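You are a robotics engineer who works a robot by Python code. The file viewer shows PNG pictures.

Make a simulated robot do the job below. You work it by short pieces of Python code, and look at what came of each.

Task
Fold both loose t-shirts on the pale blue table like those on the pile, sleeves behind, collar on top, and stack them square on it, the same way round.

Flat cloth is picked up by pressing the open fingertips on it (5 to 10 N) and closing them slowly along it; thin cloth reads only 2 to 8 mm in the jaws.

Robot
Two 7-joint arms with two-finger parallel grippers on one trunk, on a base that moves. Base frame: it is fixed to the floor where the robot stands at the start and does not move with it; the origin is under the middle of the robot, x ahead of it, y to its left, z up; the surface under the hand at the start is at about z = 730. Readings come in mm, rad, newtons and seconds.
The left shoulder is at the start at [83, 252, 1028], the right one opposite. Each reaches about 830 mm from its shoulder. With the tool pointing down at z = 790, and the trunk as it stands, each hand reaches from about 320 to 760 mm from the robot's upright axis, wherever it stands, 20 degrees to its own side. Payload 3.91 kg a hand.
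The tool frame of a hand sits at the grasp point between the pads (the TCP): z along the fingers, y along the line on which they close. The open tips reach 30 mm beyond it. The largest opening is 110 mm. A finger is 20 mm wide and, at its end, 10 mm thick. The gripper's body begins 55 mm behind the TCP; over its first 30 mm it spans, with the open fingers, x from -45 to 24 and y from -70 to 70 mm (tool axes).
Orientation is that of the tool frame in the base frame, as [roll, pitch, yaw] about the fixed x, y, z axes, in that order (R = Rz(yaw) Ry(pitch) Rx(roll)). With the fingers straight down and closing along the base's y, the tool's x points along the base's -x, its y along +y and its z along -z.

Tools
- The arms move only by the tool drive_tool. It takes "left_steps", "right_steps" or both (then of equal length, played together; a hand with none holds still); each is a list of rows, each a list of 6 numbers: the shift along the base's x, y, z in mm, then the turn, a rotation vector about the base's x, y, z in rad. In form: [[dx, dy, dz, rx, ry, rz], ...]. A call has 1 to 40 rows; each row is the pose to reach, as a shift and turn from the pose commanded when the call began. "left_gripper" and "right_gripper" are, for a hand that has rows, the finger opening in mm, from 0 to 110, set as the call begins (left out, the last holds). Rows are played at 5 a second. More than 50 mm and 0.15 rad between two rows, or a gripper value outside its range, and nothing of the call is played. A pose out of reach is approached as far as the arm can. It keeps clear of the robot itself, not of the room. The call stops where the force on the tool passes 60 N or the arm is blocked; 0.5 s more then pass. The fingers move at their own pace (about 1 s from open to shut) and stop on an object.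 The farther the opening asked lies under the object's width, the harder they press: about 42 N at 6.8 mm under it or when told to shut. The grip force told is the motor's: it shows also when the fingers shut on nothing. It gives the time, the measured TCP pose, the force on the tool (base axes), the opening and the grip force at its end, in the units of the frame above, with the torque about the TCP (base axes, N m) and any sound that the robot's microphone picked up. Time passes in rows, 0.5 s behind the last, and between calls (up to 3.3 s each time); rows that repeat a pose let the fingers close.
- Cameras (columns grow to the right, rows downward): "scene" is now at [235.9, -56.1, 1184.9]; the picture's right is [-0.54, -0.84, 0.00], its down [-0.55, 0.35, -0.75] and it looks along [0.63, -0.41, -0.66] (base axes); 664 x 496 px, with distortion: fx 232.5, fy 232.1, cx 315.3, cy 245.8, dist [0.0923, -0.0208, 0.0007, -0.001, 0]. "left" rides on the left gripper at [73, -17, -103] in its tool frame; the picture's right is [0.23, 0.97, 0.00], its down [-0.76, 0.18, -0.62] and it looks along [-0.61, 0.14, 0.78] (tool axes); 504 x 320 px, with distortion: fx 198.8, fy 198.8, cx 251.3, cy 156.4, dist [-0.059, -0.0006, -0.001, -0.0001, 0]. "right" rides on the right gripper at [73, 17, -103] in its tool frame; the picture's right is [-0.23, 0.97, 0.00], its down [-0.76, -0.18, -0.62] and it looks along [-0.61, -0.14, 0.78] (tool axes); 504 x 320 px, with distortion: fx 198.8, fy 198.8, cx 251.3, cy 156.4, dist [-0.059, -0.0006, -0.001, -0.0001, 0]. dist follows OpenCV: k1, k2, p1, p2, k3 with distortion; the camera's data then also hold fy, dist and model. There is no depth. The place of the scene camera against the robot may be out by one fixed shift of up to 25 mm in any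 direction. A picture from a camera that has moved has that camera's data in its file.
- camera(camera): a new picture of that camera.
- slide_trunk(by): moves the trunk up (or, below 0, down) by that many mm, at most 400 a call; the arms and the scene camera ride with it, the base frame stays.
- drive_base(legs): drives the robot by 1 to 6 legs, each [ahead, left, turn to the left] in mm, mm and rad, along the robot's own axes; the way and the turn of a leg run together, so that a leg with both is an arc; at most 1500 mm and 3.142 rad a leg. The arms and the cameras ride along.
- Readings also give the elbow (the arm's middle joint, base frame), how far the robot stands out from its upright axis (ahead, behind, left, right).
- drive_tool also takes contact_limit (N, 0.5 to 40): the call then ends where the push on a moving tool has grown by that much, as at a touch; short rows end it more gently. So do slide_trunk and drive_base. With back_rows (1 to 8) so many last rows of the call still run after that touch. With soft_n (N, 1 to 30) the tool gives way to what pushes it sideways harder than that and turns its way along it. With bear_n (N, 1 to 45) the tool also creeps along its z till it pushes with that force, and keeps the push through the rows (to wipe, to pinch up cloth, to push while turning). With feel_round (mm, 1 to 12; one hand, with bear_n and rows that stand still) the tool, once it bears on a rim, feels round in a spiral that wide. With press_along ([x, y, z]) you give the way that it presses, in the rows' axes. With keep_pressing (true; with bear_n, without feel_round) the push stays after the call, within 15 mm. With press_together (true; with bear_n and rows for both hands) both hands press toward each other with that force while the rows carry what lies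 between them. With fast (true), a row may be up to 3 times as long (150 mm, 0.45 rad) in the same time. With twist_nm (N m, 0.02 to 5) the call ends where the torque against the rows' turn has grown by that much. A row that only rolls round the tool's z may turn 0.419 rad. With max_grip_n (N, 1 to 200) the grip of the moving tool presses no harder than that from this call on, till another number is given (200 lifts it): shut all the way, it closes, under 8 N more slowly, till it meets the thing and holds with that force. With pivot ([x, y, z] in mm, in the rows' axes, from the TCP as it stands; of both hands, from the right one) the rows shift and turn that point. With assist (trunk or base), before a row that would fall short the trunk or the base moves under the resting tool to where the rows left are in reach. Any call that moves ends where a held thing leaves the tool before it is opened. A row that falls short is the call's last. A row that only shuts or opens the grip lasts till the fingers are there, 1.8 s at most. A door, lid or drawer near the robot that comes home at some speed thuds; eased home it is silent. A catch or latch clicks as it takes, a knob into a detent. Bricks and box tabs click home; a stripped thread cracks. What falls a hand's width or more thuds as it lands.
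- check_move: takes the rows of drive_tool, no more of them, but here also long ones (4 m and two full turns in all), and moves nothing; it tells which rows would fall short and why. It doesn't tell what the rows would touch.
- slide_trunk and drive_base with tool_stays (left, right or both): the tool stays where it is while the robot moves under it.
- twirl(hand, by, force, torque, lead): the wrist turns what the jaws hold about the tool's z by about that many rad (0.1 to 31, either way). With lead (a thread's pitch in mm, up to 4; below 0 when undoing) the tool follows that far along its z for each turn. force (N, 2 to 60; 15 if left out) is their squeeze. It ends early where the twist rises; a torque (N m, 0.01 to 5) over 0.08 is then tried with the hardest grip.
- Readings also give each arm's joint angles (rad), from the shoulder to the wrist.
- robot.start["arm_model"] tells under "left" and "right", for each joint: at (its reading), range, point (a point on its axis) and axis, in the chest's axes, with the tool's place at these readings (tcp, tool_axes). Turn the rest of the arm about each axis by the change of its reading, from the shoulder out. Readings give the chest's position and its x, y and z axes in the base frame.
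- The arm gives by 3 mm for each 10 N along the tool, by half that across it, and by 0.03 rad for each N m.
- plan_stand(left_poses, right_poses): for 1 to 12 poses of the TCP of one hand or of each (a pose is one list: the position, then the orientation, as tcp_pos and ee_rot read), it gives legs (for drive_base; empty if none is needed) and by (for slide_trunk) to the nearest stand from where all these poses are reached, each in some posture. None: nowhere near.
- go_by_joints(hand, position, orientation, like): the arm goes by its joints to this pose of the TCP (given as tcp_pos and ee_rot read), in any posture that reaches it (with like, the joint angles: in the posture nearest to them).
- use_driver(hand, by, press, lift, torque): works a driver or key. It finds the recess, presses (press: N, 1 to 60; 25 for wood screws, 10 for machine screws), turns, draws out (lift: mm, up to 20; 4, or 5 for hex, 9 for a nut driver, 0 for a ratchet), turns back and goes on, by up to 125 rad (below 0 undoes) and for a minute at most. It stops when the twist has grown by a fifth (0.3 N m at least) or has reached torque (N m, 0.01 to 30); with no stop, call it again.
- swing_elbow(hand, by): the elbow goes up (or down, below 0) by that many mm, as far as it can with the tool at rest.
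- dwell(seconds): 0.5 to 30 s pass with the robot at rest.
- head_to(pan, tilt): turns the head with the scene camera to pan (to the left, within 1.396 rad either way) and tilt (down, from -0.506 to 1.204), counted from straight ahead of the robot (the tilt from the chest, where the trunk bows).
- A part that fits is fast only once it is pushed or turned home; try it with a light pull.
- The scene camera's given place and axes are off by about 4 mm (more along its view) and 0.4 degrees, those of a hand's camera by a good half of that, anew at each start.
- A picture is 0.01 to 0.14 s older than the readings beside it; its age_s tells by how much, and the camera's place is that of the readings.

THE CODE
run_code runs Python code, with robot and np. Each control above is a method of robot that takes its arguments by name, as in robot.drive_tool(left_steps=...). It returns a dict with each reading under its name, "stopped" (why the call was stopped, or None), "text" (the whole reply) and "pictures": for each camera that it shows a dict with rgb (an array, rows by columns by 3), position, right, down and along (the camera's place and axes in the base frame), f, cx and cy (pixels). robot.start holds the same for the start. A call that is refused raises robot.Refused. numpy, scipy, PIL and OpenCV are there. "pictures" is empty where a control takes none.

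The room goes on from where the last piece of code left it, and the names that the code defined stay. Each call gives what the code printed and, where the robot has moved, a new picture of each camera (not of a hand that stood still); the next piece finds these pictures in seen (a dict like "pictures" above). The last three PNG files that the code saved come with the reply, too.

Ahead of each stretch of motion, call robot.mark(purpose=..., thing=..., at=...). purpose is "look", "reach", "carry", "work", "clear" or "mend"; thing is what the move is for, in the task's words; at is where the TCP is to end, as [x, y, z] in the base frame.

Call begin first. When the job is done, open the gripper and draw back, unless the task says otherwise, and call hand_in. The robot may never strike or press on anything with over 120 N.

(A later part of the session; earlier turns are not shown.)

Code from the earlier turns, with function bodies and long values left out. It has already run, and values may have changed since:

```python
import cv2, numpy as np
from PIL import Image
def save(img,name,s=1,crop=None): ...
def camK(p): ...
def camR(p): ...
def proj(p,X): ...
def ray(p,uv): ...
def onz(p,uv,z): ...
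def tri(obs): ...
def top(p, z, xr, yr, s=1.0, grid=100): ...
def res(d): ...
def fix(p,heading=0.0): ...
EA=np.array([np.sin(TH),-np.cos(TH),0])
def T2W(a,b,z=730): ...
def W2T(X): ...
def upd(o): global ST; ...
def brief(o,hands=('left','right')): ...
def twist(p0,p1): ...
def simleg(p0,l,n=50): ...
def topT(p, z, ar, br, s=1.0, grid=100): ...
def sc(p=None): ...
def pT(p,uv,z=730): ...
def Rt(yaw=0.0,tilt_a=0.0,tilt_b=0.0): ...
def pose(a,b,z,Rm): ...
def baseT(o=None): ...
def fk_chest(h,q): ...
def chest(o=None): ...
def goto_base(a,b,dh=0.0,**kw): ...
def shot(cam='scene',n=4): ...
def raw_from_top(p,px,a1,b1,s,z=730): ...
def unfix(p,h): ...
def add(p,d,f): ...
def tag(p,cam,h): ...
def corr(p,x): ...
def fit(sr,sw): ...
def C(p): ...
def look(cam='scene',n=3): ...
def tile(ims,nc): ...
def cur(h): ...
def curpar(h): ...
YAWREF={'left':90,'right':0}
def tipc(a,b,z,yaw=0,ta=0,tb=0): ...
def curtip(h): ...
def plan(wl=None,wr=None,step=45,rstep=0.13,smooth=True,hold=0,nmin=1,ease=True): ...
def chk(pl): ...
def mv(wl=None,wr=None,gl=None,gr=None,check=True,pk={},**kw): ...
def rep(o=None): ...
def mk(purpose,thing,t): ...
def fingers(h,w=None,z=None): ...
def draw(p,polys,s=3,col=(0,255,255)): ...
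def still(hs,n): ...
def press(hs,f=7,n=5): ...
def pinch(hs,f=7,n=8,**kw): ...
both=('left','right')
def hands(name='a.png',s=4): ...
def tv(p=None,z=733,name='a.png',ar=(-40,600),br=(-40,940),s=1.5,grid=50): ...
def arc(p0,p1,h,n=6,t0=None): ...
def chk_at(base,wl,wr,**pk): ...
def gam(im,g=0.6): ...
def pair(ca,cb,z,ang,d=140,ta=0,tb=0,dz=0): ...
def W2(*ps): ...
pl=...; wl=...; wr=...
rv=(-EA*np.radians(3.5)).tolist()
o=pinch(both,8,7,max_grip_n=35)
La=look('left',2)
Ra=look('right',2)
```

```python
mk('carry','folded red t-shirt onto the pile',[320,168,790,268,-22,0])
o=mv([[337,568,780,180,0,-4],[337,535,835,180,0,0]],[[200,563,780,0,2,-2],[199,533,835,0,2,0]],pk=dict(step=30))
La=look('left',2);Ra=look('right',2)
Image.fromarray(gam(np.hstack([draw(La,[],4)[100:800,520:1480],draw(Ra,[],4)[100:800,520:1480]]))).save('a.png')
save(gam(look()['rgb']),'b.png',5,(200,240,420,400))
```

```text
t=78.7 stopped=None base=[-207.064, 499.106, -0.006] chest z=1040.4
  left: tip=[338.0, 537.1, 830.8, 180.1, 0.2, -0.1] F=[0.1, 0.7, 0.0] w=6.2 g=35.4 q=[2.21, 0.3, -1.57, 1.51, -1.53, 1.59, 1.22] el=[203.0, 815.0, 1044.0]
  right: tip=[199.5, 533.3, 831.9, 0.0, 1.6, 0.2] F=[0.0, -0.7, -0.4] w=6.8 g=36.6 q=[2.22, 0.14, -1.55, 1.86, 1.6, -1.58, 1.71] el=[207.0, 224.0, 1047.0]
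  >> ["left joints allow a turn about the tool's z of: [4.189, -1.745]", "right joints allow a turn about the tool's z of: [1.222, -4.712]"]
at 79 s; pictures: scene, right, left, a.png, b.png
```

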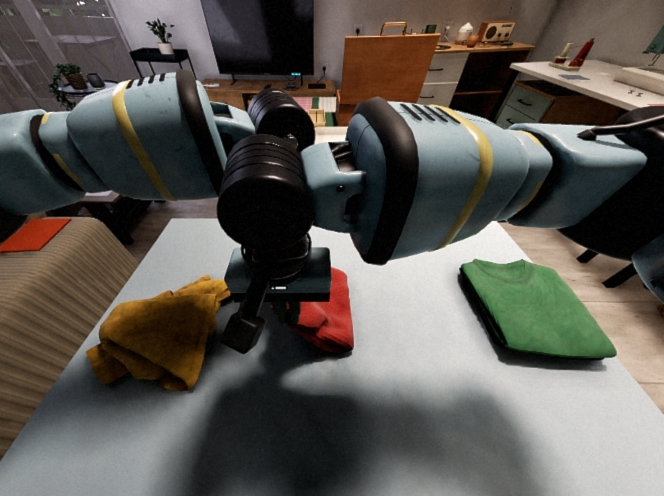

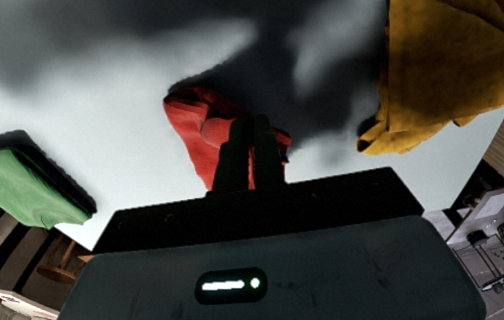

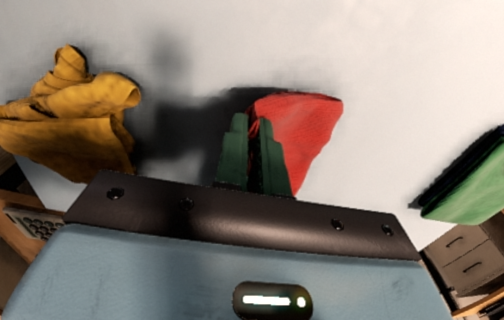

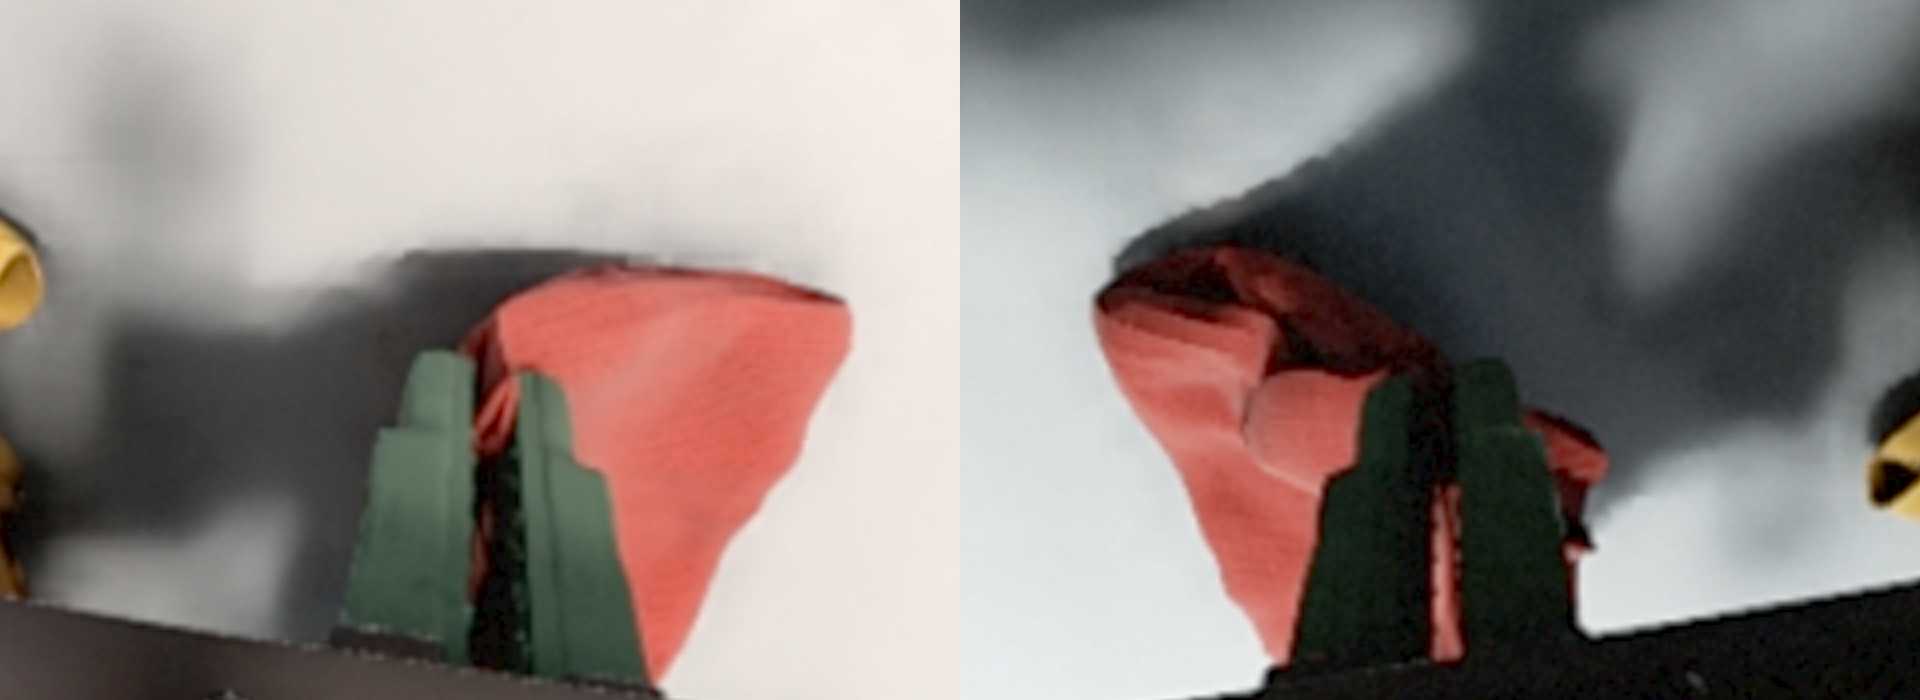

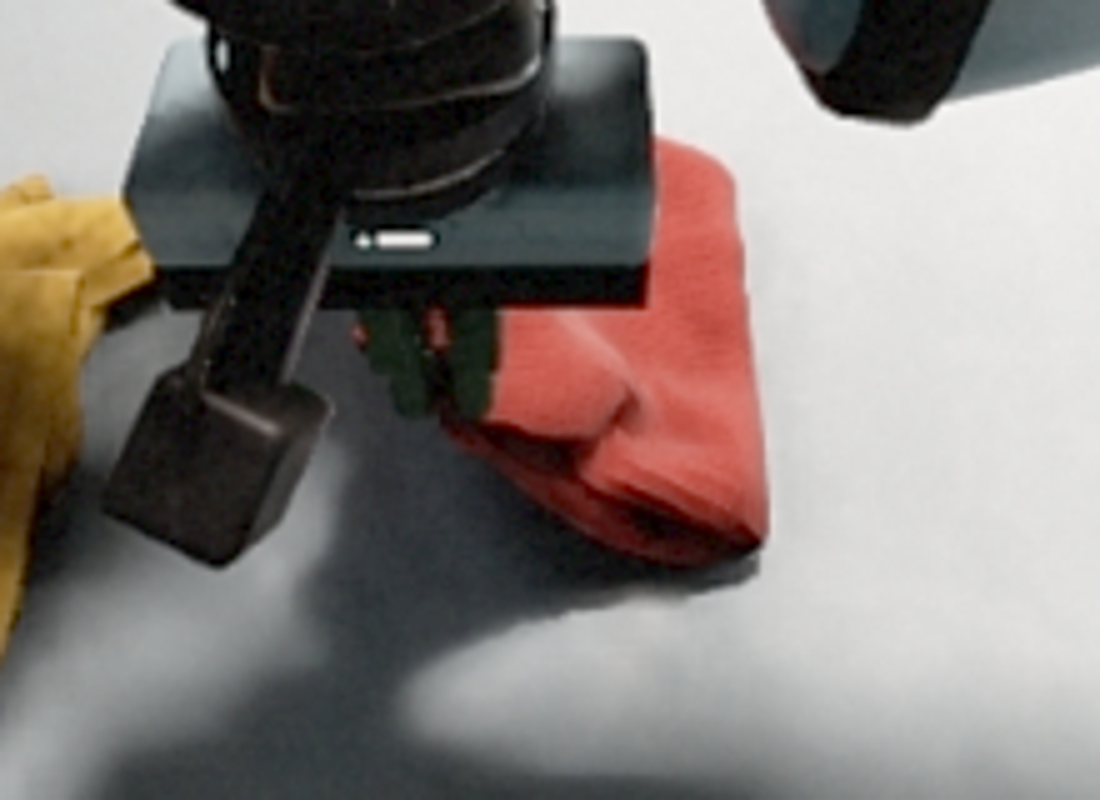

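```python
wl,wr=W2(pair(269,495,900,0,d=138),pair(258,487,950,22,d=138),pair(228,499,960,88,d=138))
o=mv(wl,wr,pk=dict(step=35,rstep=0.11))
if o and not o['stopped']:
    YAWREF['left']=270;YAWREF['right']=90
    Sx=look(); save(gam(Sx['rgb']),'a.png',4,(180,150,480,420))
    o=goto_base(-250,103); rep(o)
    Sy=look(); save(gam(Sy['rgb']),'b.png',4,(180,150,480,420))
```

```text
t=83.0 stopped=None base=[-207.155, 499.066, -0.006] chest z=1040.3
  left: tip=[229.3, 567.0, 960.2, 267.7, -0.4, -0.2] F=[-0.5, 0.5, -0.2] w=6.0 g=33.9 q=[2.52, 0.46, -1.51, 1.89, -1.2, 1.67, 2.99] el=[168.0, 866.0, 1138.0]
  right: tip=[224.9, 430.1, 959.5, 87.9, 0.2, 0.1] F=[0.6, -0.1, -0.4] w=6.0 g=33.0 q=[2.4, 0.42, -1.38, 1.88, 1.87, -1.77, -0.02] el=[178.0, 133.0, 1109.0]
  >> ["left joints allow a turn about the tool's z of: [5.934, 0.0]", "right joints allow a turn about the tool's z of: [3.142, -2.967]"]
t=87.9 stopped=None base=[-248.453, 95.642, -0.006] chest z=1040.4
  left: tip=[187.4, 165.0, 959.5, 267.6, -0.5, -0.2] F=[-0.6, 0.5, -0.2] w=6.0 g=34.2 q=[2.52, 0.46, -1.51, 1.88, -1.2, 1.67, 2.98] el=[125.0, 465.0, 1137.0]
  right: tip=[183.3, 27.6, 959.3, 88.3, 0.0, -0.0] F=[0.4, 0.0, -0.5] w=6.0 g=32.6 q=[2.4, 0.42, -1.38, 1.88, 1.87, -1.77, -0.03] el=[137.0, -270.0, 1109.0]
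at 88 s; pictures: scene, right, left, a.png, b.png
```

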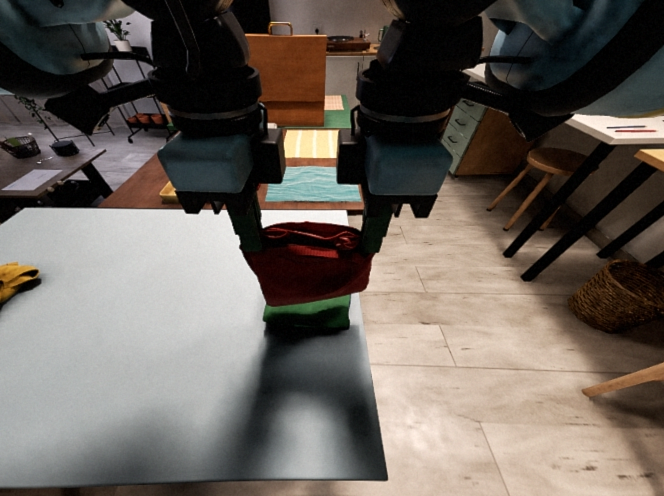

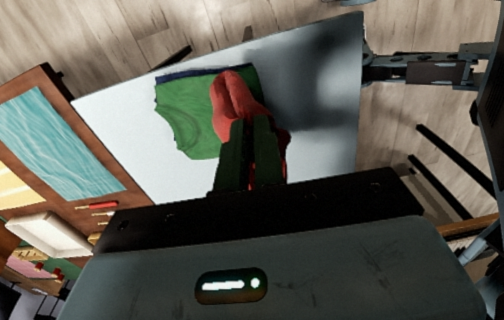

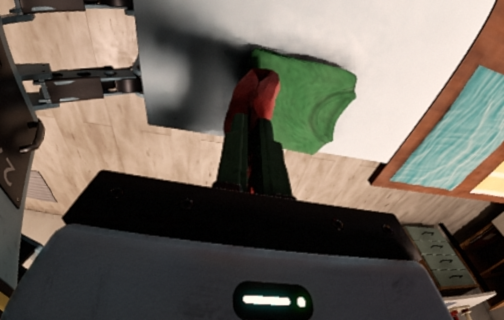

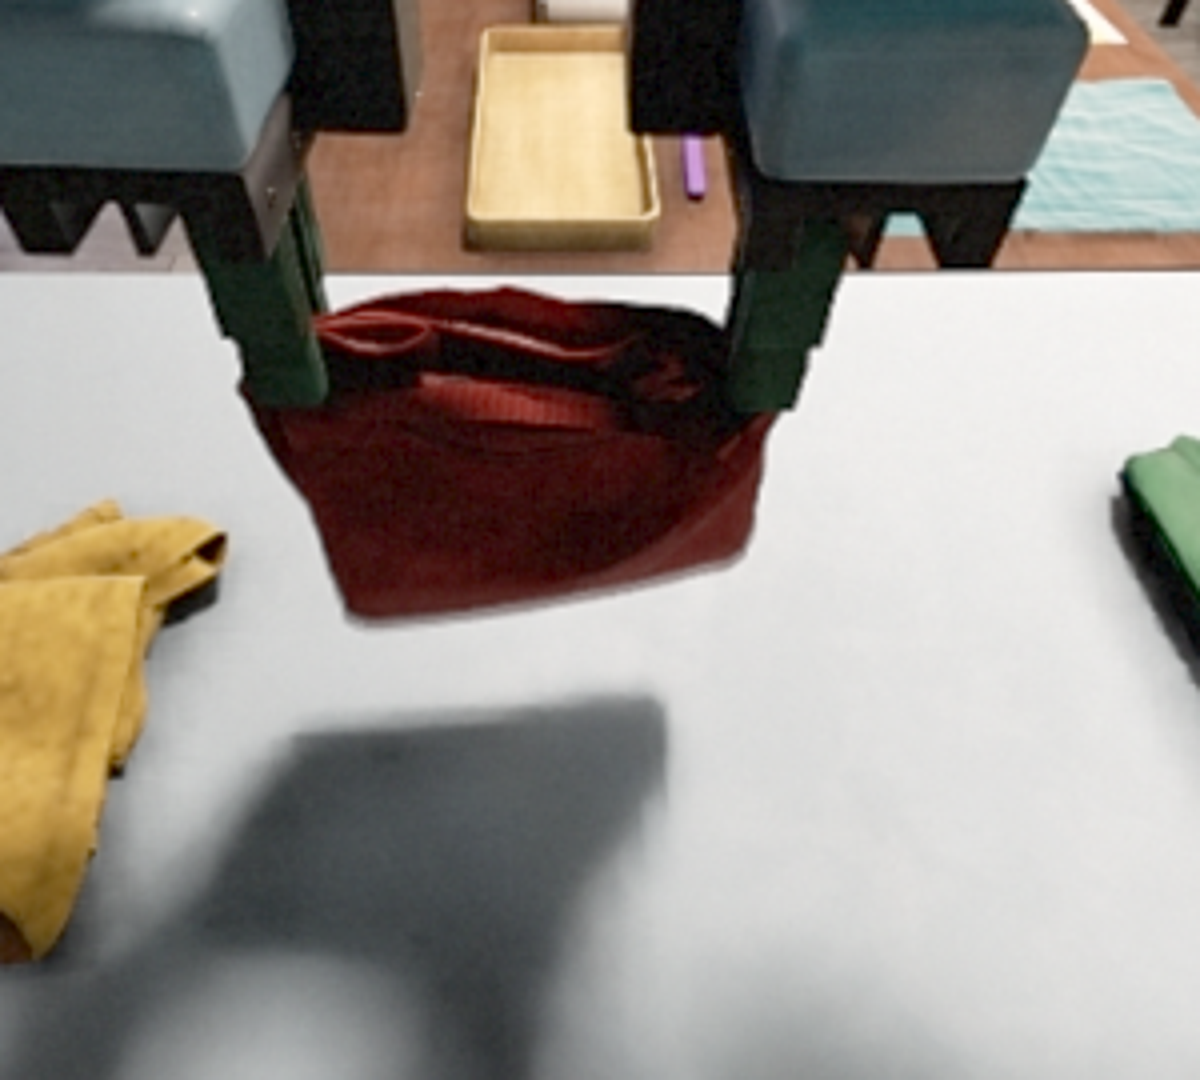

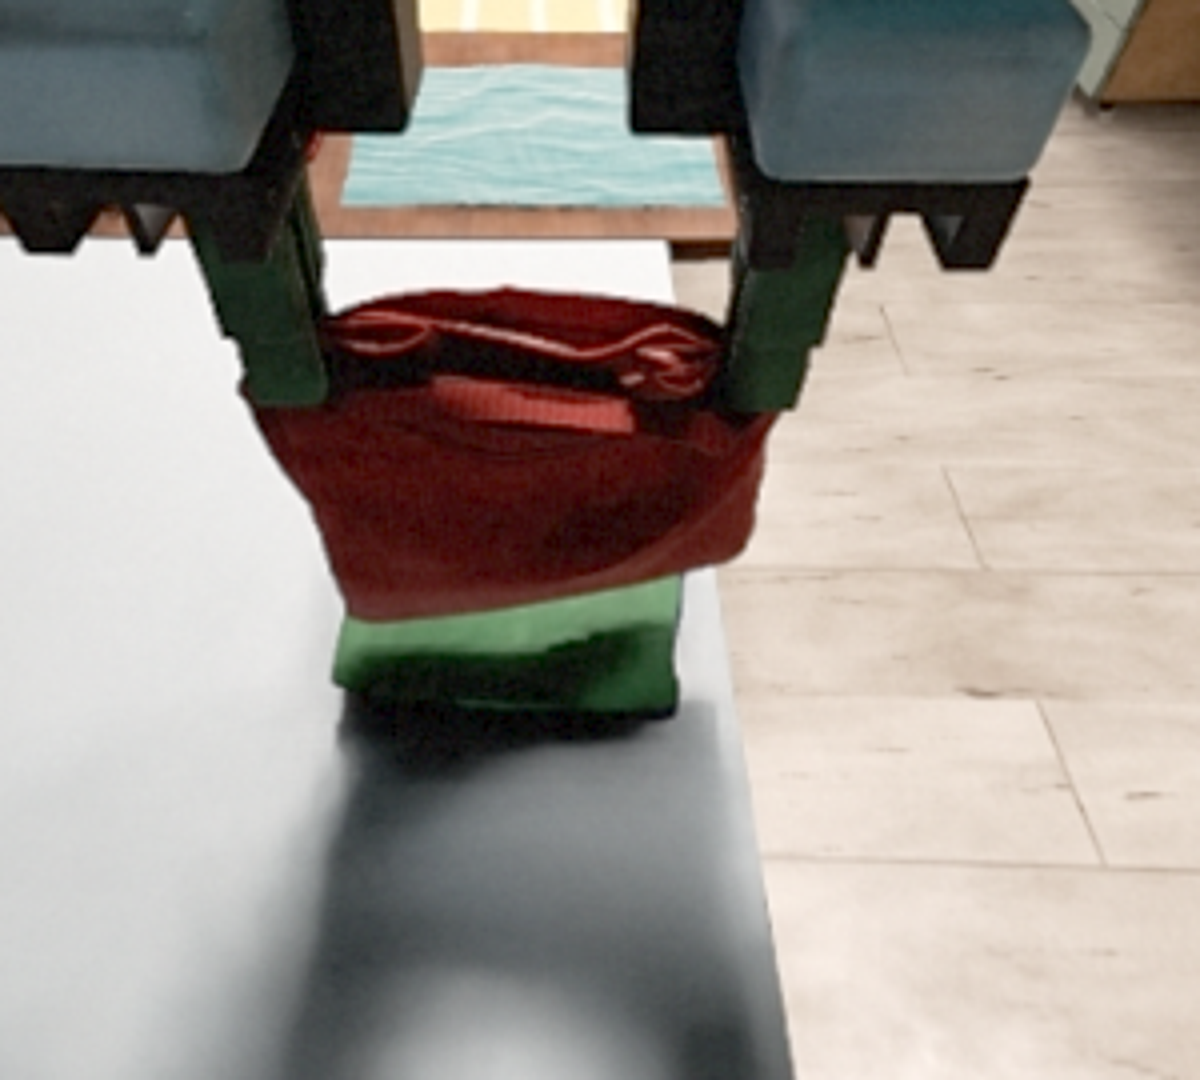

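```python
rep()
La=look('left');Ra=look('right');Sx=look()
Image.fromarray(gam(np.hstack([draw(La,[],6)[150:1000,1100:2200],draw(Ra,[],6)[250:1100,850:1950]]))).save('a.png')
save(gam(Sx['rgb']),'b.png',7,(230,200,400,350))
```

```text
t=87.9 stopped=None base=[-248.453, 95.642, -0.006] chest z=1040.4
  left: tip=[187.4, 165.0, 959.5, 267.6, -0.5, -0.2] F=[-0.6, 0.5, -0.2] w=6.0 g=34.2 q=[2.52, 0.46, -1.51, 1.88, -1.2, 1.67, 2.98] el=[125.0, 465.0, 1137.0]
  right: tip=[183.3, 27.6, 959.3, 88.3, 0.0, -0.0] F=[0.4, 0.0, -0.5] w=6.0 g=32.6 q=[2.4, 0.42, -1.38, 1.88, 1.87, -1.77, -0.03] el=[137.0, -270.0, 1109.0]
at 88 s; pictures: b.png
```

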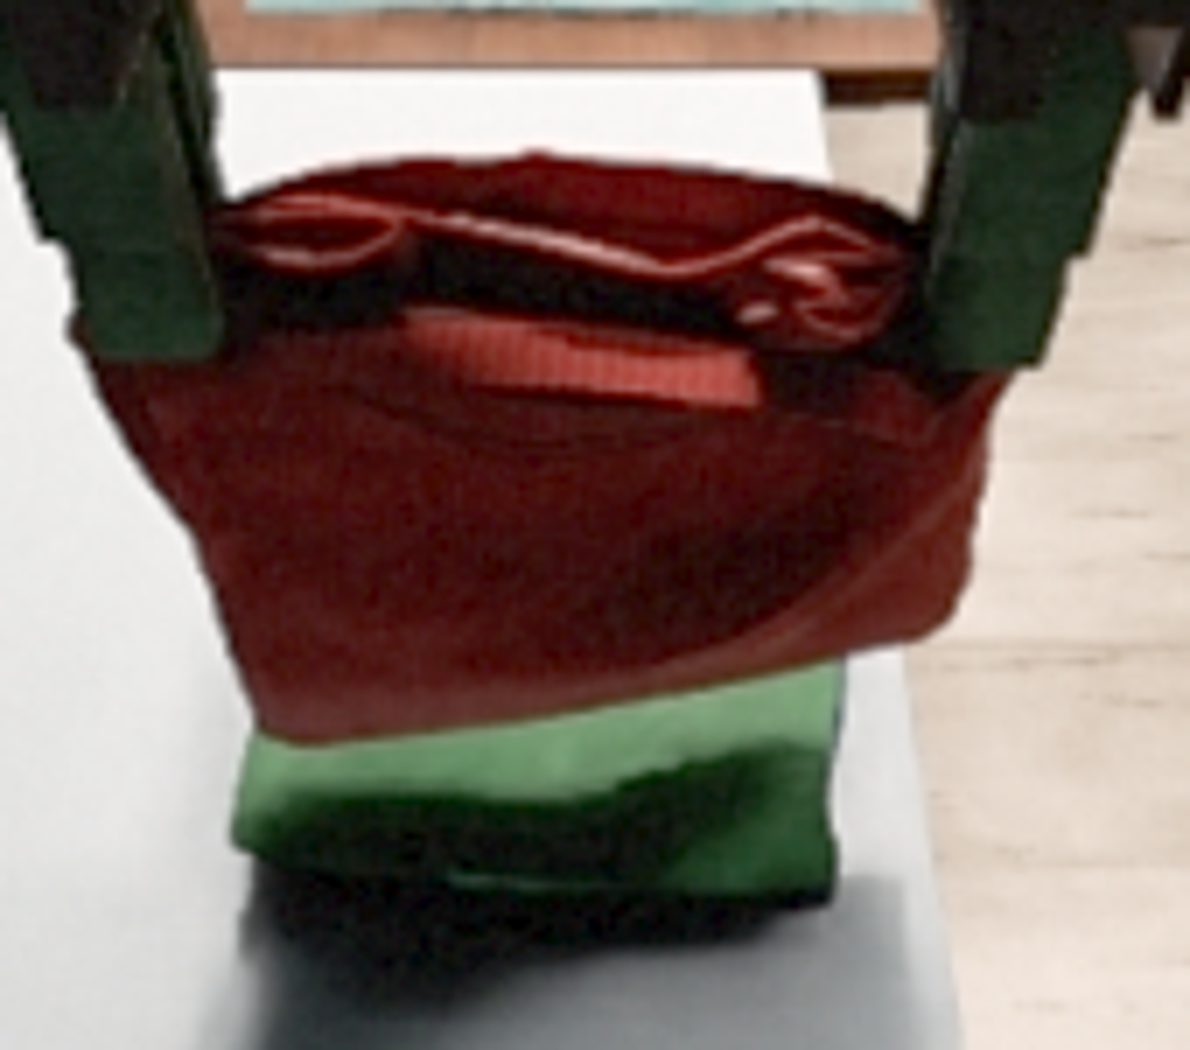

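View /workdir/runs/start0/a.png

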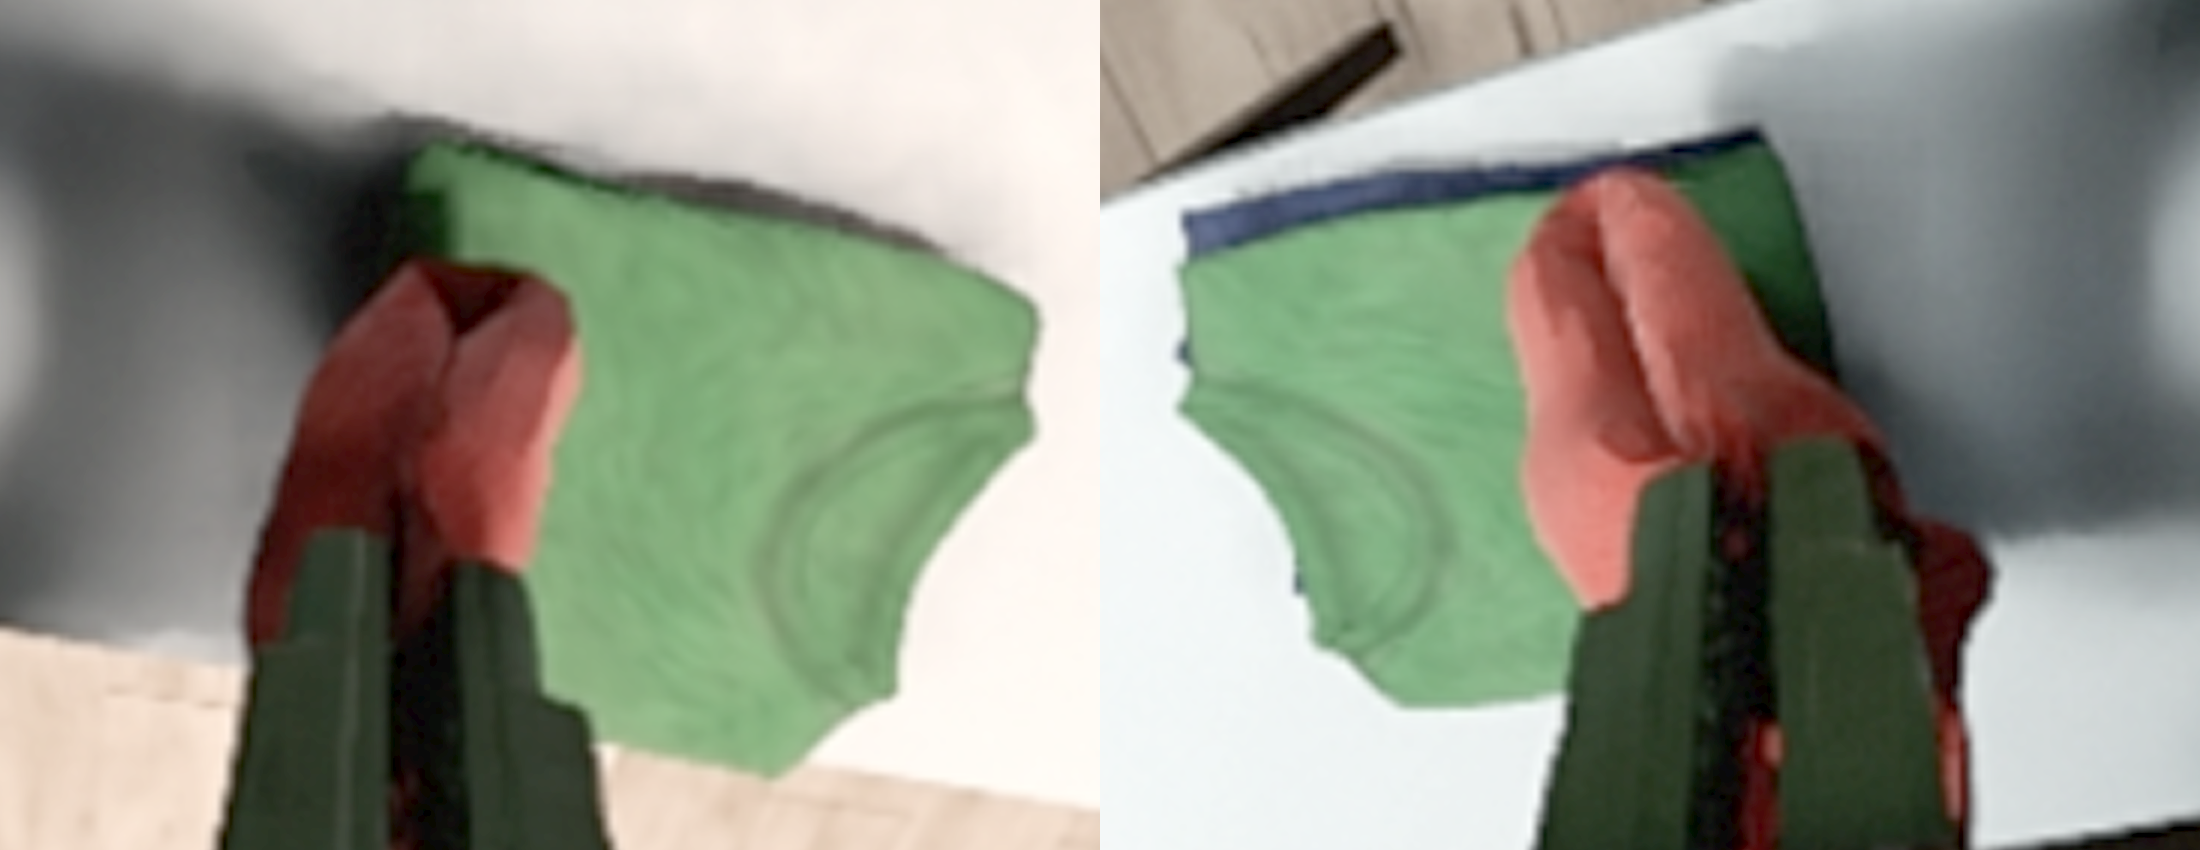

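```python
for g in ([(Sx,(267.5,304.5)),(La,(252.3,68.8))],[(Sx,(365,289)),(Ra,(236,73))],[(Sx,(367,284)),(Ra,(228,70))],[(Sx,(263,320)),(La,(254,48.5))],[(Sx,(349,327)),(Ra,(252,65))],[(La,(355.5,97)),(Ra,(177.5,148))],[(La,(332.5,140)),(Ra,(154.7,109))]):
    X,e=tri(g); print(W2T(X).round(),np.round(e,1))
```

```text
[189. 168. 812.] [0.3 0.3]
[198.  12. 844.] [1.5 1.5]
[207.   6. 844.] [0.7 0.7]
[189. 184. 759.] [0.1 0.1]
[182.  30. 746.] [2.1 2.1]
[376. 143. 761.] [1.8 1.8]
[373.  52. 763.] [1.4 1.4]
at 88 s; pictures: none, as the robot has not moved
```

```python
wl=[[180,172,920,266,0,0],[223,171,902,265,-6,0],[272,169,865,264,-14,0],[303,168,827,264,-20,0],[319,167,790,264,-25,0]]
wr=[[170,35,905,86,0,0],[222,34,886,85,-6,0],[265,32,853,84,-14,0],[292,31,820,84,-20,0],[305,30,789,84,-25,0]]
mk('carry','folded red t-shirt onto the pile',wl[-1])
o=mv(wl,wr,pk=dict(step=24))
La=look('left');Ra=look('right');Sx=look()
Image.fromarray(gam(tv(Sx,z=778,name=None,ar=(120,420),br=(-40,240),s=3.2))).save('a.png')
Image.fromarray(gam(np.hstack([draw(La,[],2),draw(Ra,[],2)]))).save('b.png')
```

```text
t=91.1 stopped=None base=[-248.503, 95.511, -0.006] chest z=1039.8
  left: tip=[318.4, 166.5, 791.0, 264.4, -24.8, -0.2] F=[-0.6, 0.3, 1.7] w=6.0 g=33.6 q=[2.14, 0.12, -1.66, 0.87, -1.23, 1.8, 2.24] el=[167.0, 354.0, 1017.0]
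  right: tip=[304.2, 30.4, 789.8, 83.9, -24.8, 0.1] F=[0.2, 0.5, 3.5] w=6.0 g=31.6 q=[2.08, 0.12, -1.53, 0.94, 1.81, -1.83, -0.61] el=[164.0, -172.0, 1001.0]
  >> ["left joints allow a turn about the tool's z of: [5.236, -0.698]", "right joints allow a turn about the tool's z of: [3.665, -2.269]"]
at 92 s; pictures: scene, right, left, a.png
```

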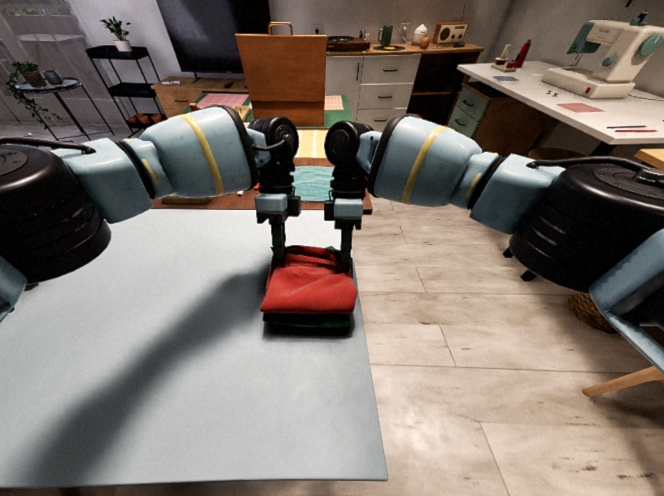

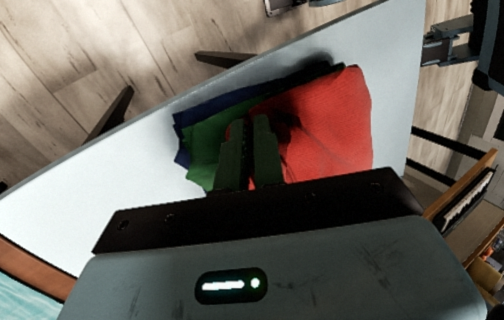

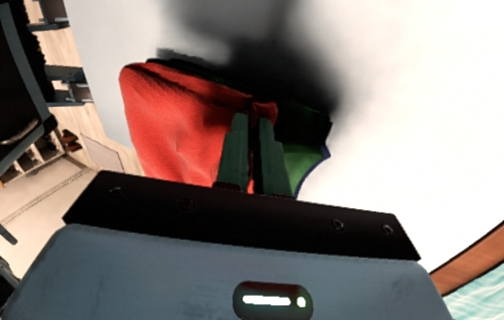

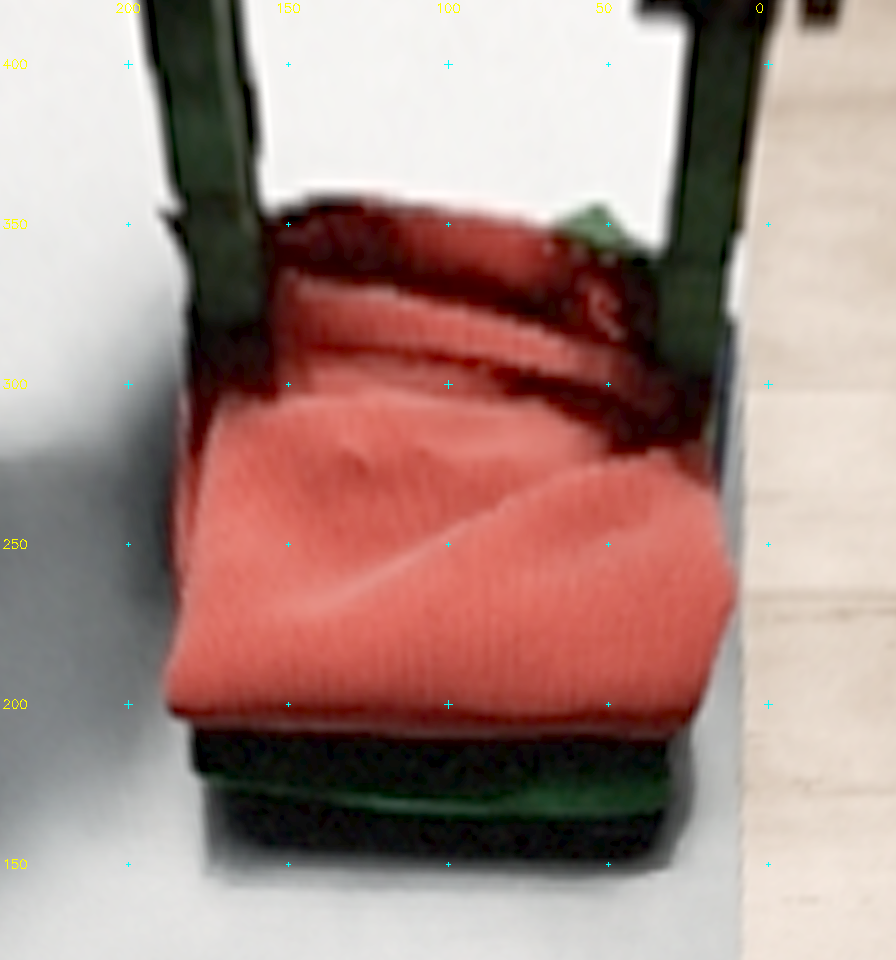

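```python
Image.fromarray(gam(draw(La,[],6)[200:1300,600:2100])).save('a.png')
Image.fromarray(gam(draw(Ra,[],6)[250:1350,900:2400])).save('b.png')
save(gam(Sx['rgb']),'c.png',9,(245,225,375,345))
for g in ([(Sx,(261,309)),(La,(123,70))],[(Sx,(353,311)),(Ra,(356,67))]):
    X,e=tri(g); print(W2T(X).round(),np.round(e,1))
```

```text
[192. 182. 793.] [0.4 0.4]
[192.  27. 786.] [3.2 3.2]
at 92 s; pictures: a.png, b.png, c.png
```

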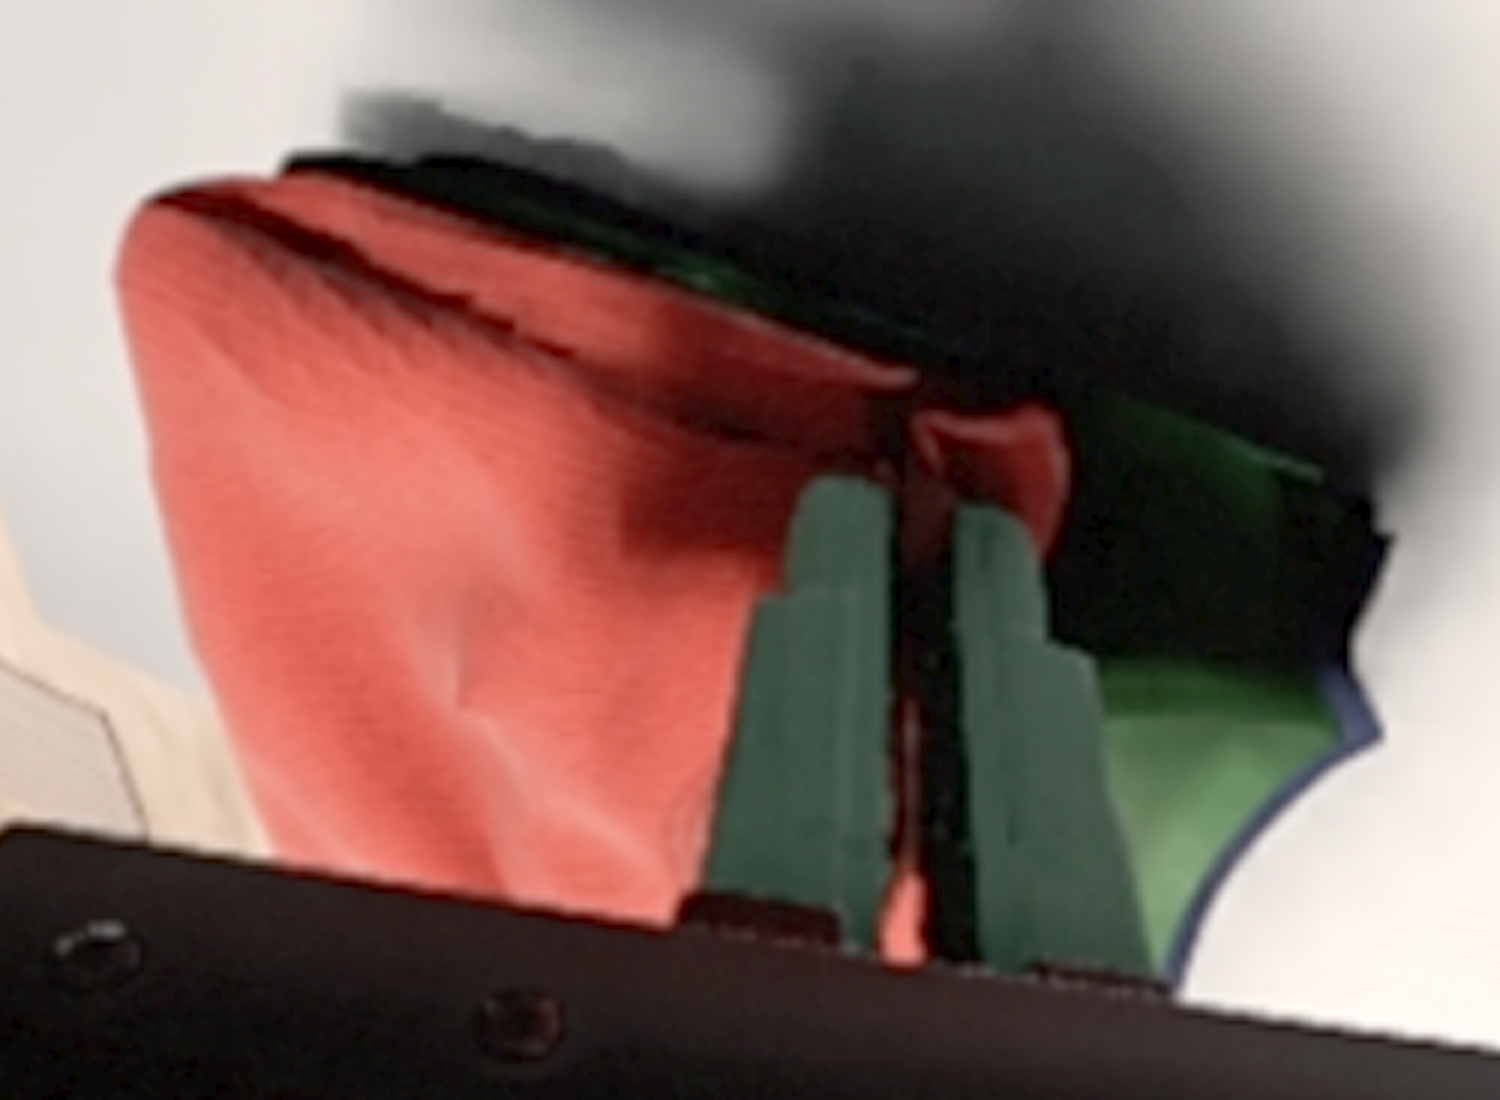

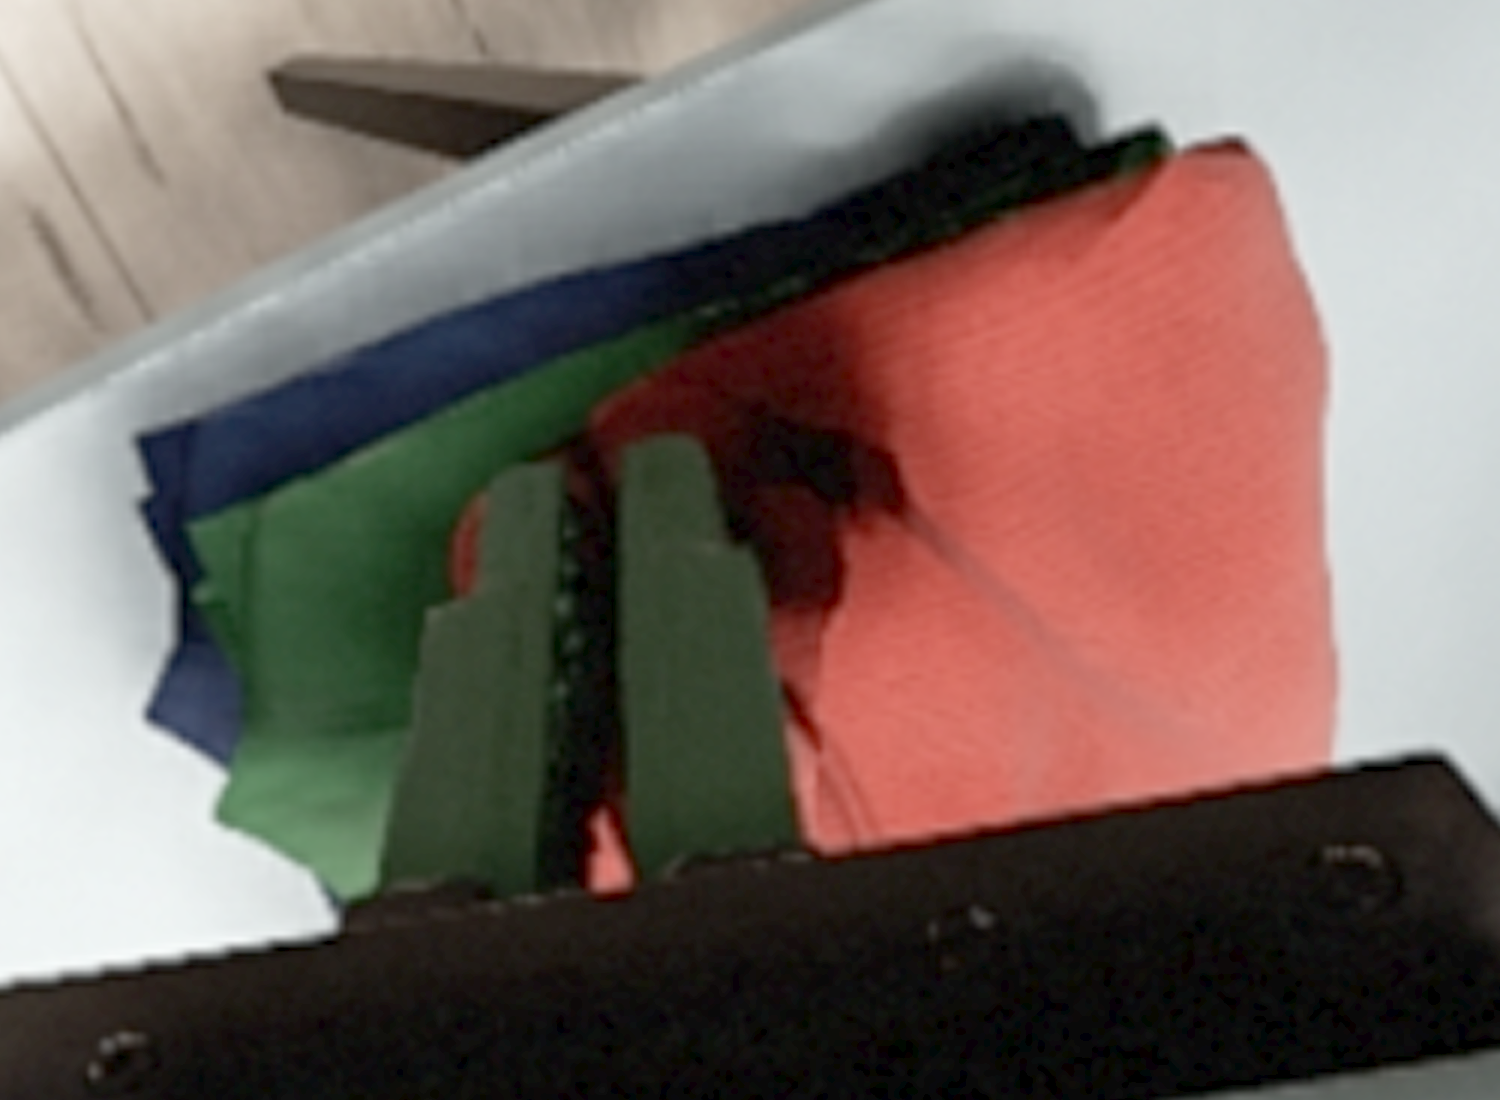

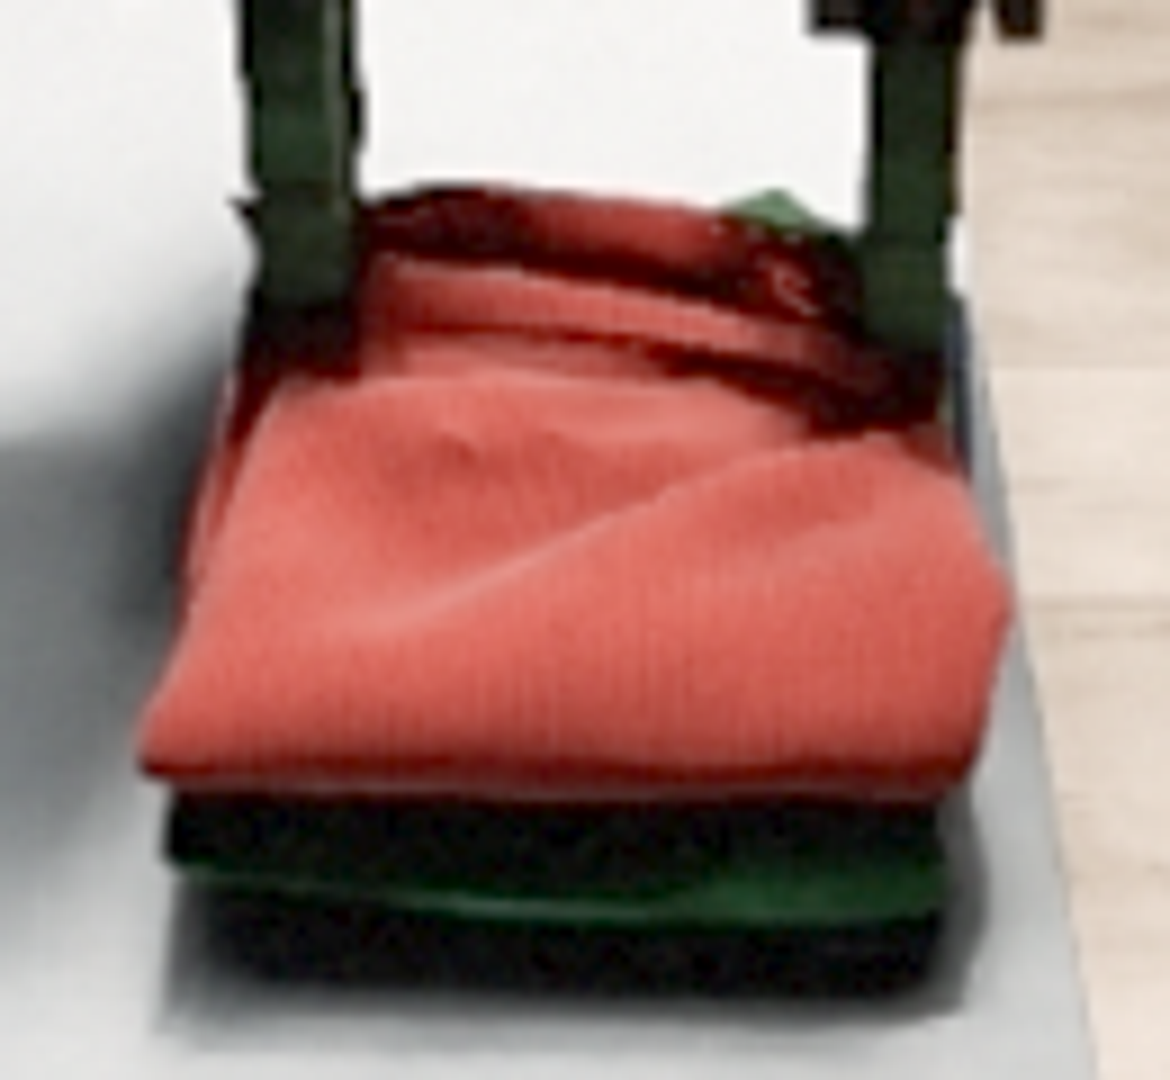

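```python
o=mv([[326,166,791,265,-25,0]],[[315,29,791,85,-25,0]],pk=dict(nmin=2))
mk('clear','folded red t-shirt on the pile',[385,165,840,265,0,0])
wl=[[332,166,791,265,-24,0],[350,165,787,265,-16,0],[380,164,783,265,-6,0],[392,164,800,265,0,0],[385,175,860,265,0,0]]
wr=[[321,29,791,85,-24,0],[339,28,787,85,-16,0],[371,27,783,85,-6,0],[384,27,800,85,0,0],[378,18,860,85,0,0]]
o=mv(wl,wr,gl=24,gr=24,pk=dict(step=14))
La=look('left');Ra=look('right');Sx=look()
Image.fromarray(gam(tv(Sx,z=785,name=None,ar=(120,420),br=(-40,240),s=3.2))).save('a.png')
Image.fromarray(gam(draw(La,[],5)[0:1100,300:1800])).save('b.png')
Image.fromarray(gam(draw(Ra,[],5)[0:1100,700:2200])).save('c.png')
```

```text
t=96.6 stopped=None base=[-248.595, 95.47, -0.006] chest z=1039.7
  left: tip=[325.9, 166.1, 790.8, 264.9, -25.3, 0.0] F=[-0.7, 0.7, 1.1] w=6.0 g=34.1 q=[2.14, 0.09, -1.67, 0.78, -1.23, 1.82, 2.21] el=[167.0, 341.0, 1016.0]
  right: tip=[315.2, 28.5, 791.3, 85.4, -25.3, 0.1] F=[1.5, 0.1, 1.7] w=6.0 g=32.4 q=[2.09, 0.08, -1.53, 0.84, 1.8, -1.86, -0.7] el=[165.0, -159.0, 1002.0]
  >> ["left joints allow a turn about the tool's z of: [5.236, -0.873]", "right joints allow a turn about the tool's z of: [3.84, -2.269]"]
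t=99.1 stopped=None base=[-248.595, 95.47, -0.006] chest z=1039.6
  left: tip=[384.9, 174.9, 860.0, 264.8, 0.2, 0.2] F=[0.1, 0.0, -0.2] w=24.0 g=0.1 q=[2.31, 0.22, -1.67, 1.09, -1.42, 1.58, 2.34] el=[161.0, 387.0, 1073.0]
  right: tip=[377.3, 17.6, 858.8, 84.7, -0.1, -0.4] F=[0.1, -0.2, 0.0] w=23.8 g=0.1 q=[2.26, 0.21, -1.57, 1.1, 1.63, -1.64, -0.59] el=[162.0, -201.0, 1058.0]
  >> ["left joints allow a turn about the tool's z of: [5.236, -0.698]", "right joints allow a turn about the tool's z of: [3.491, -2.269]"]
at 99 s; pictures: scene, right, left, a.png, b.png, c.png
```

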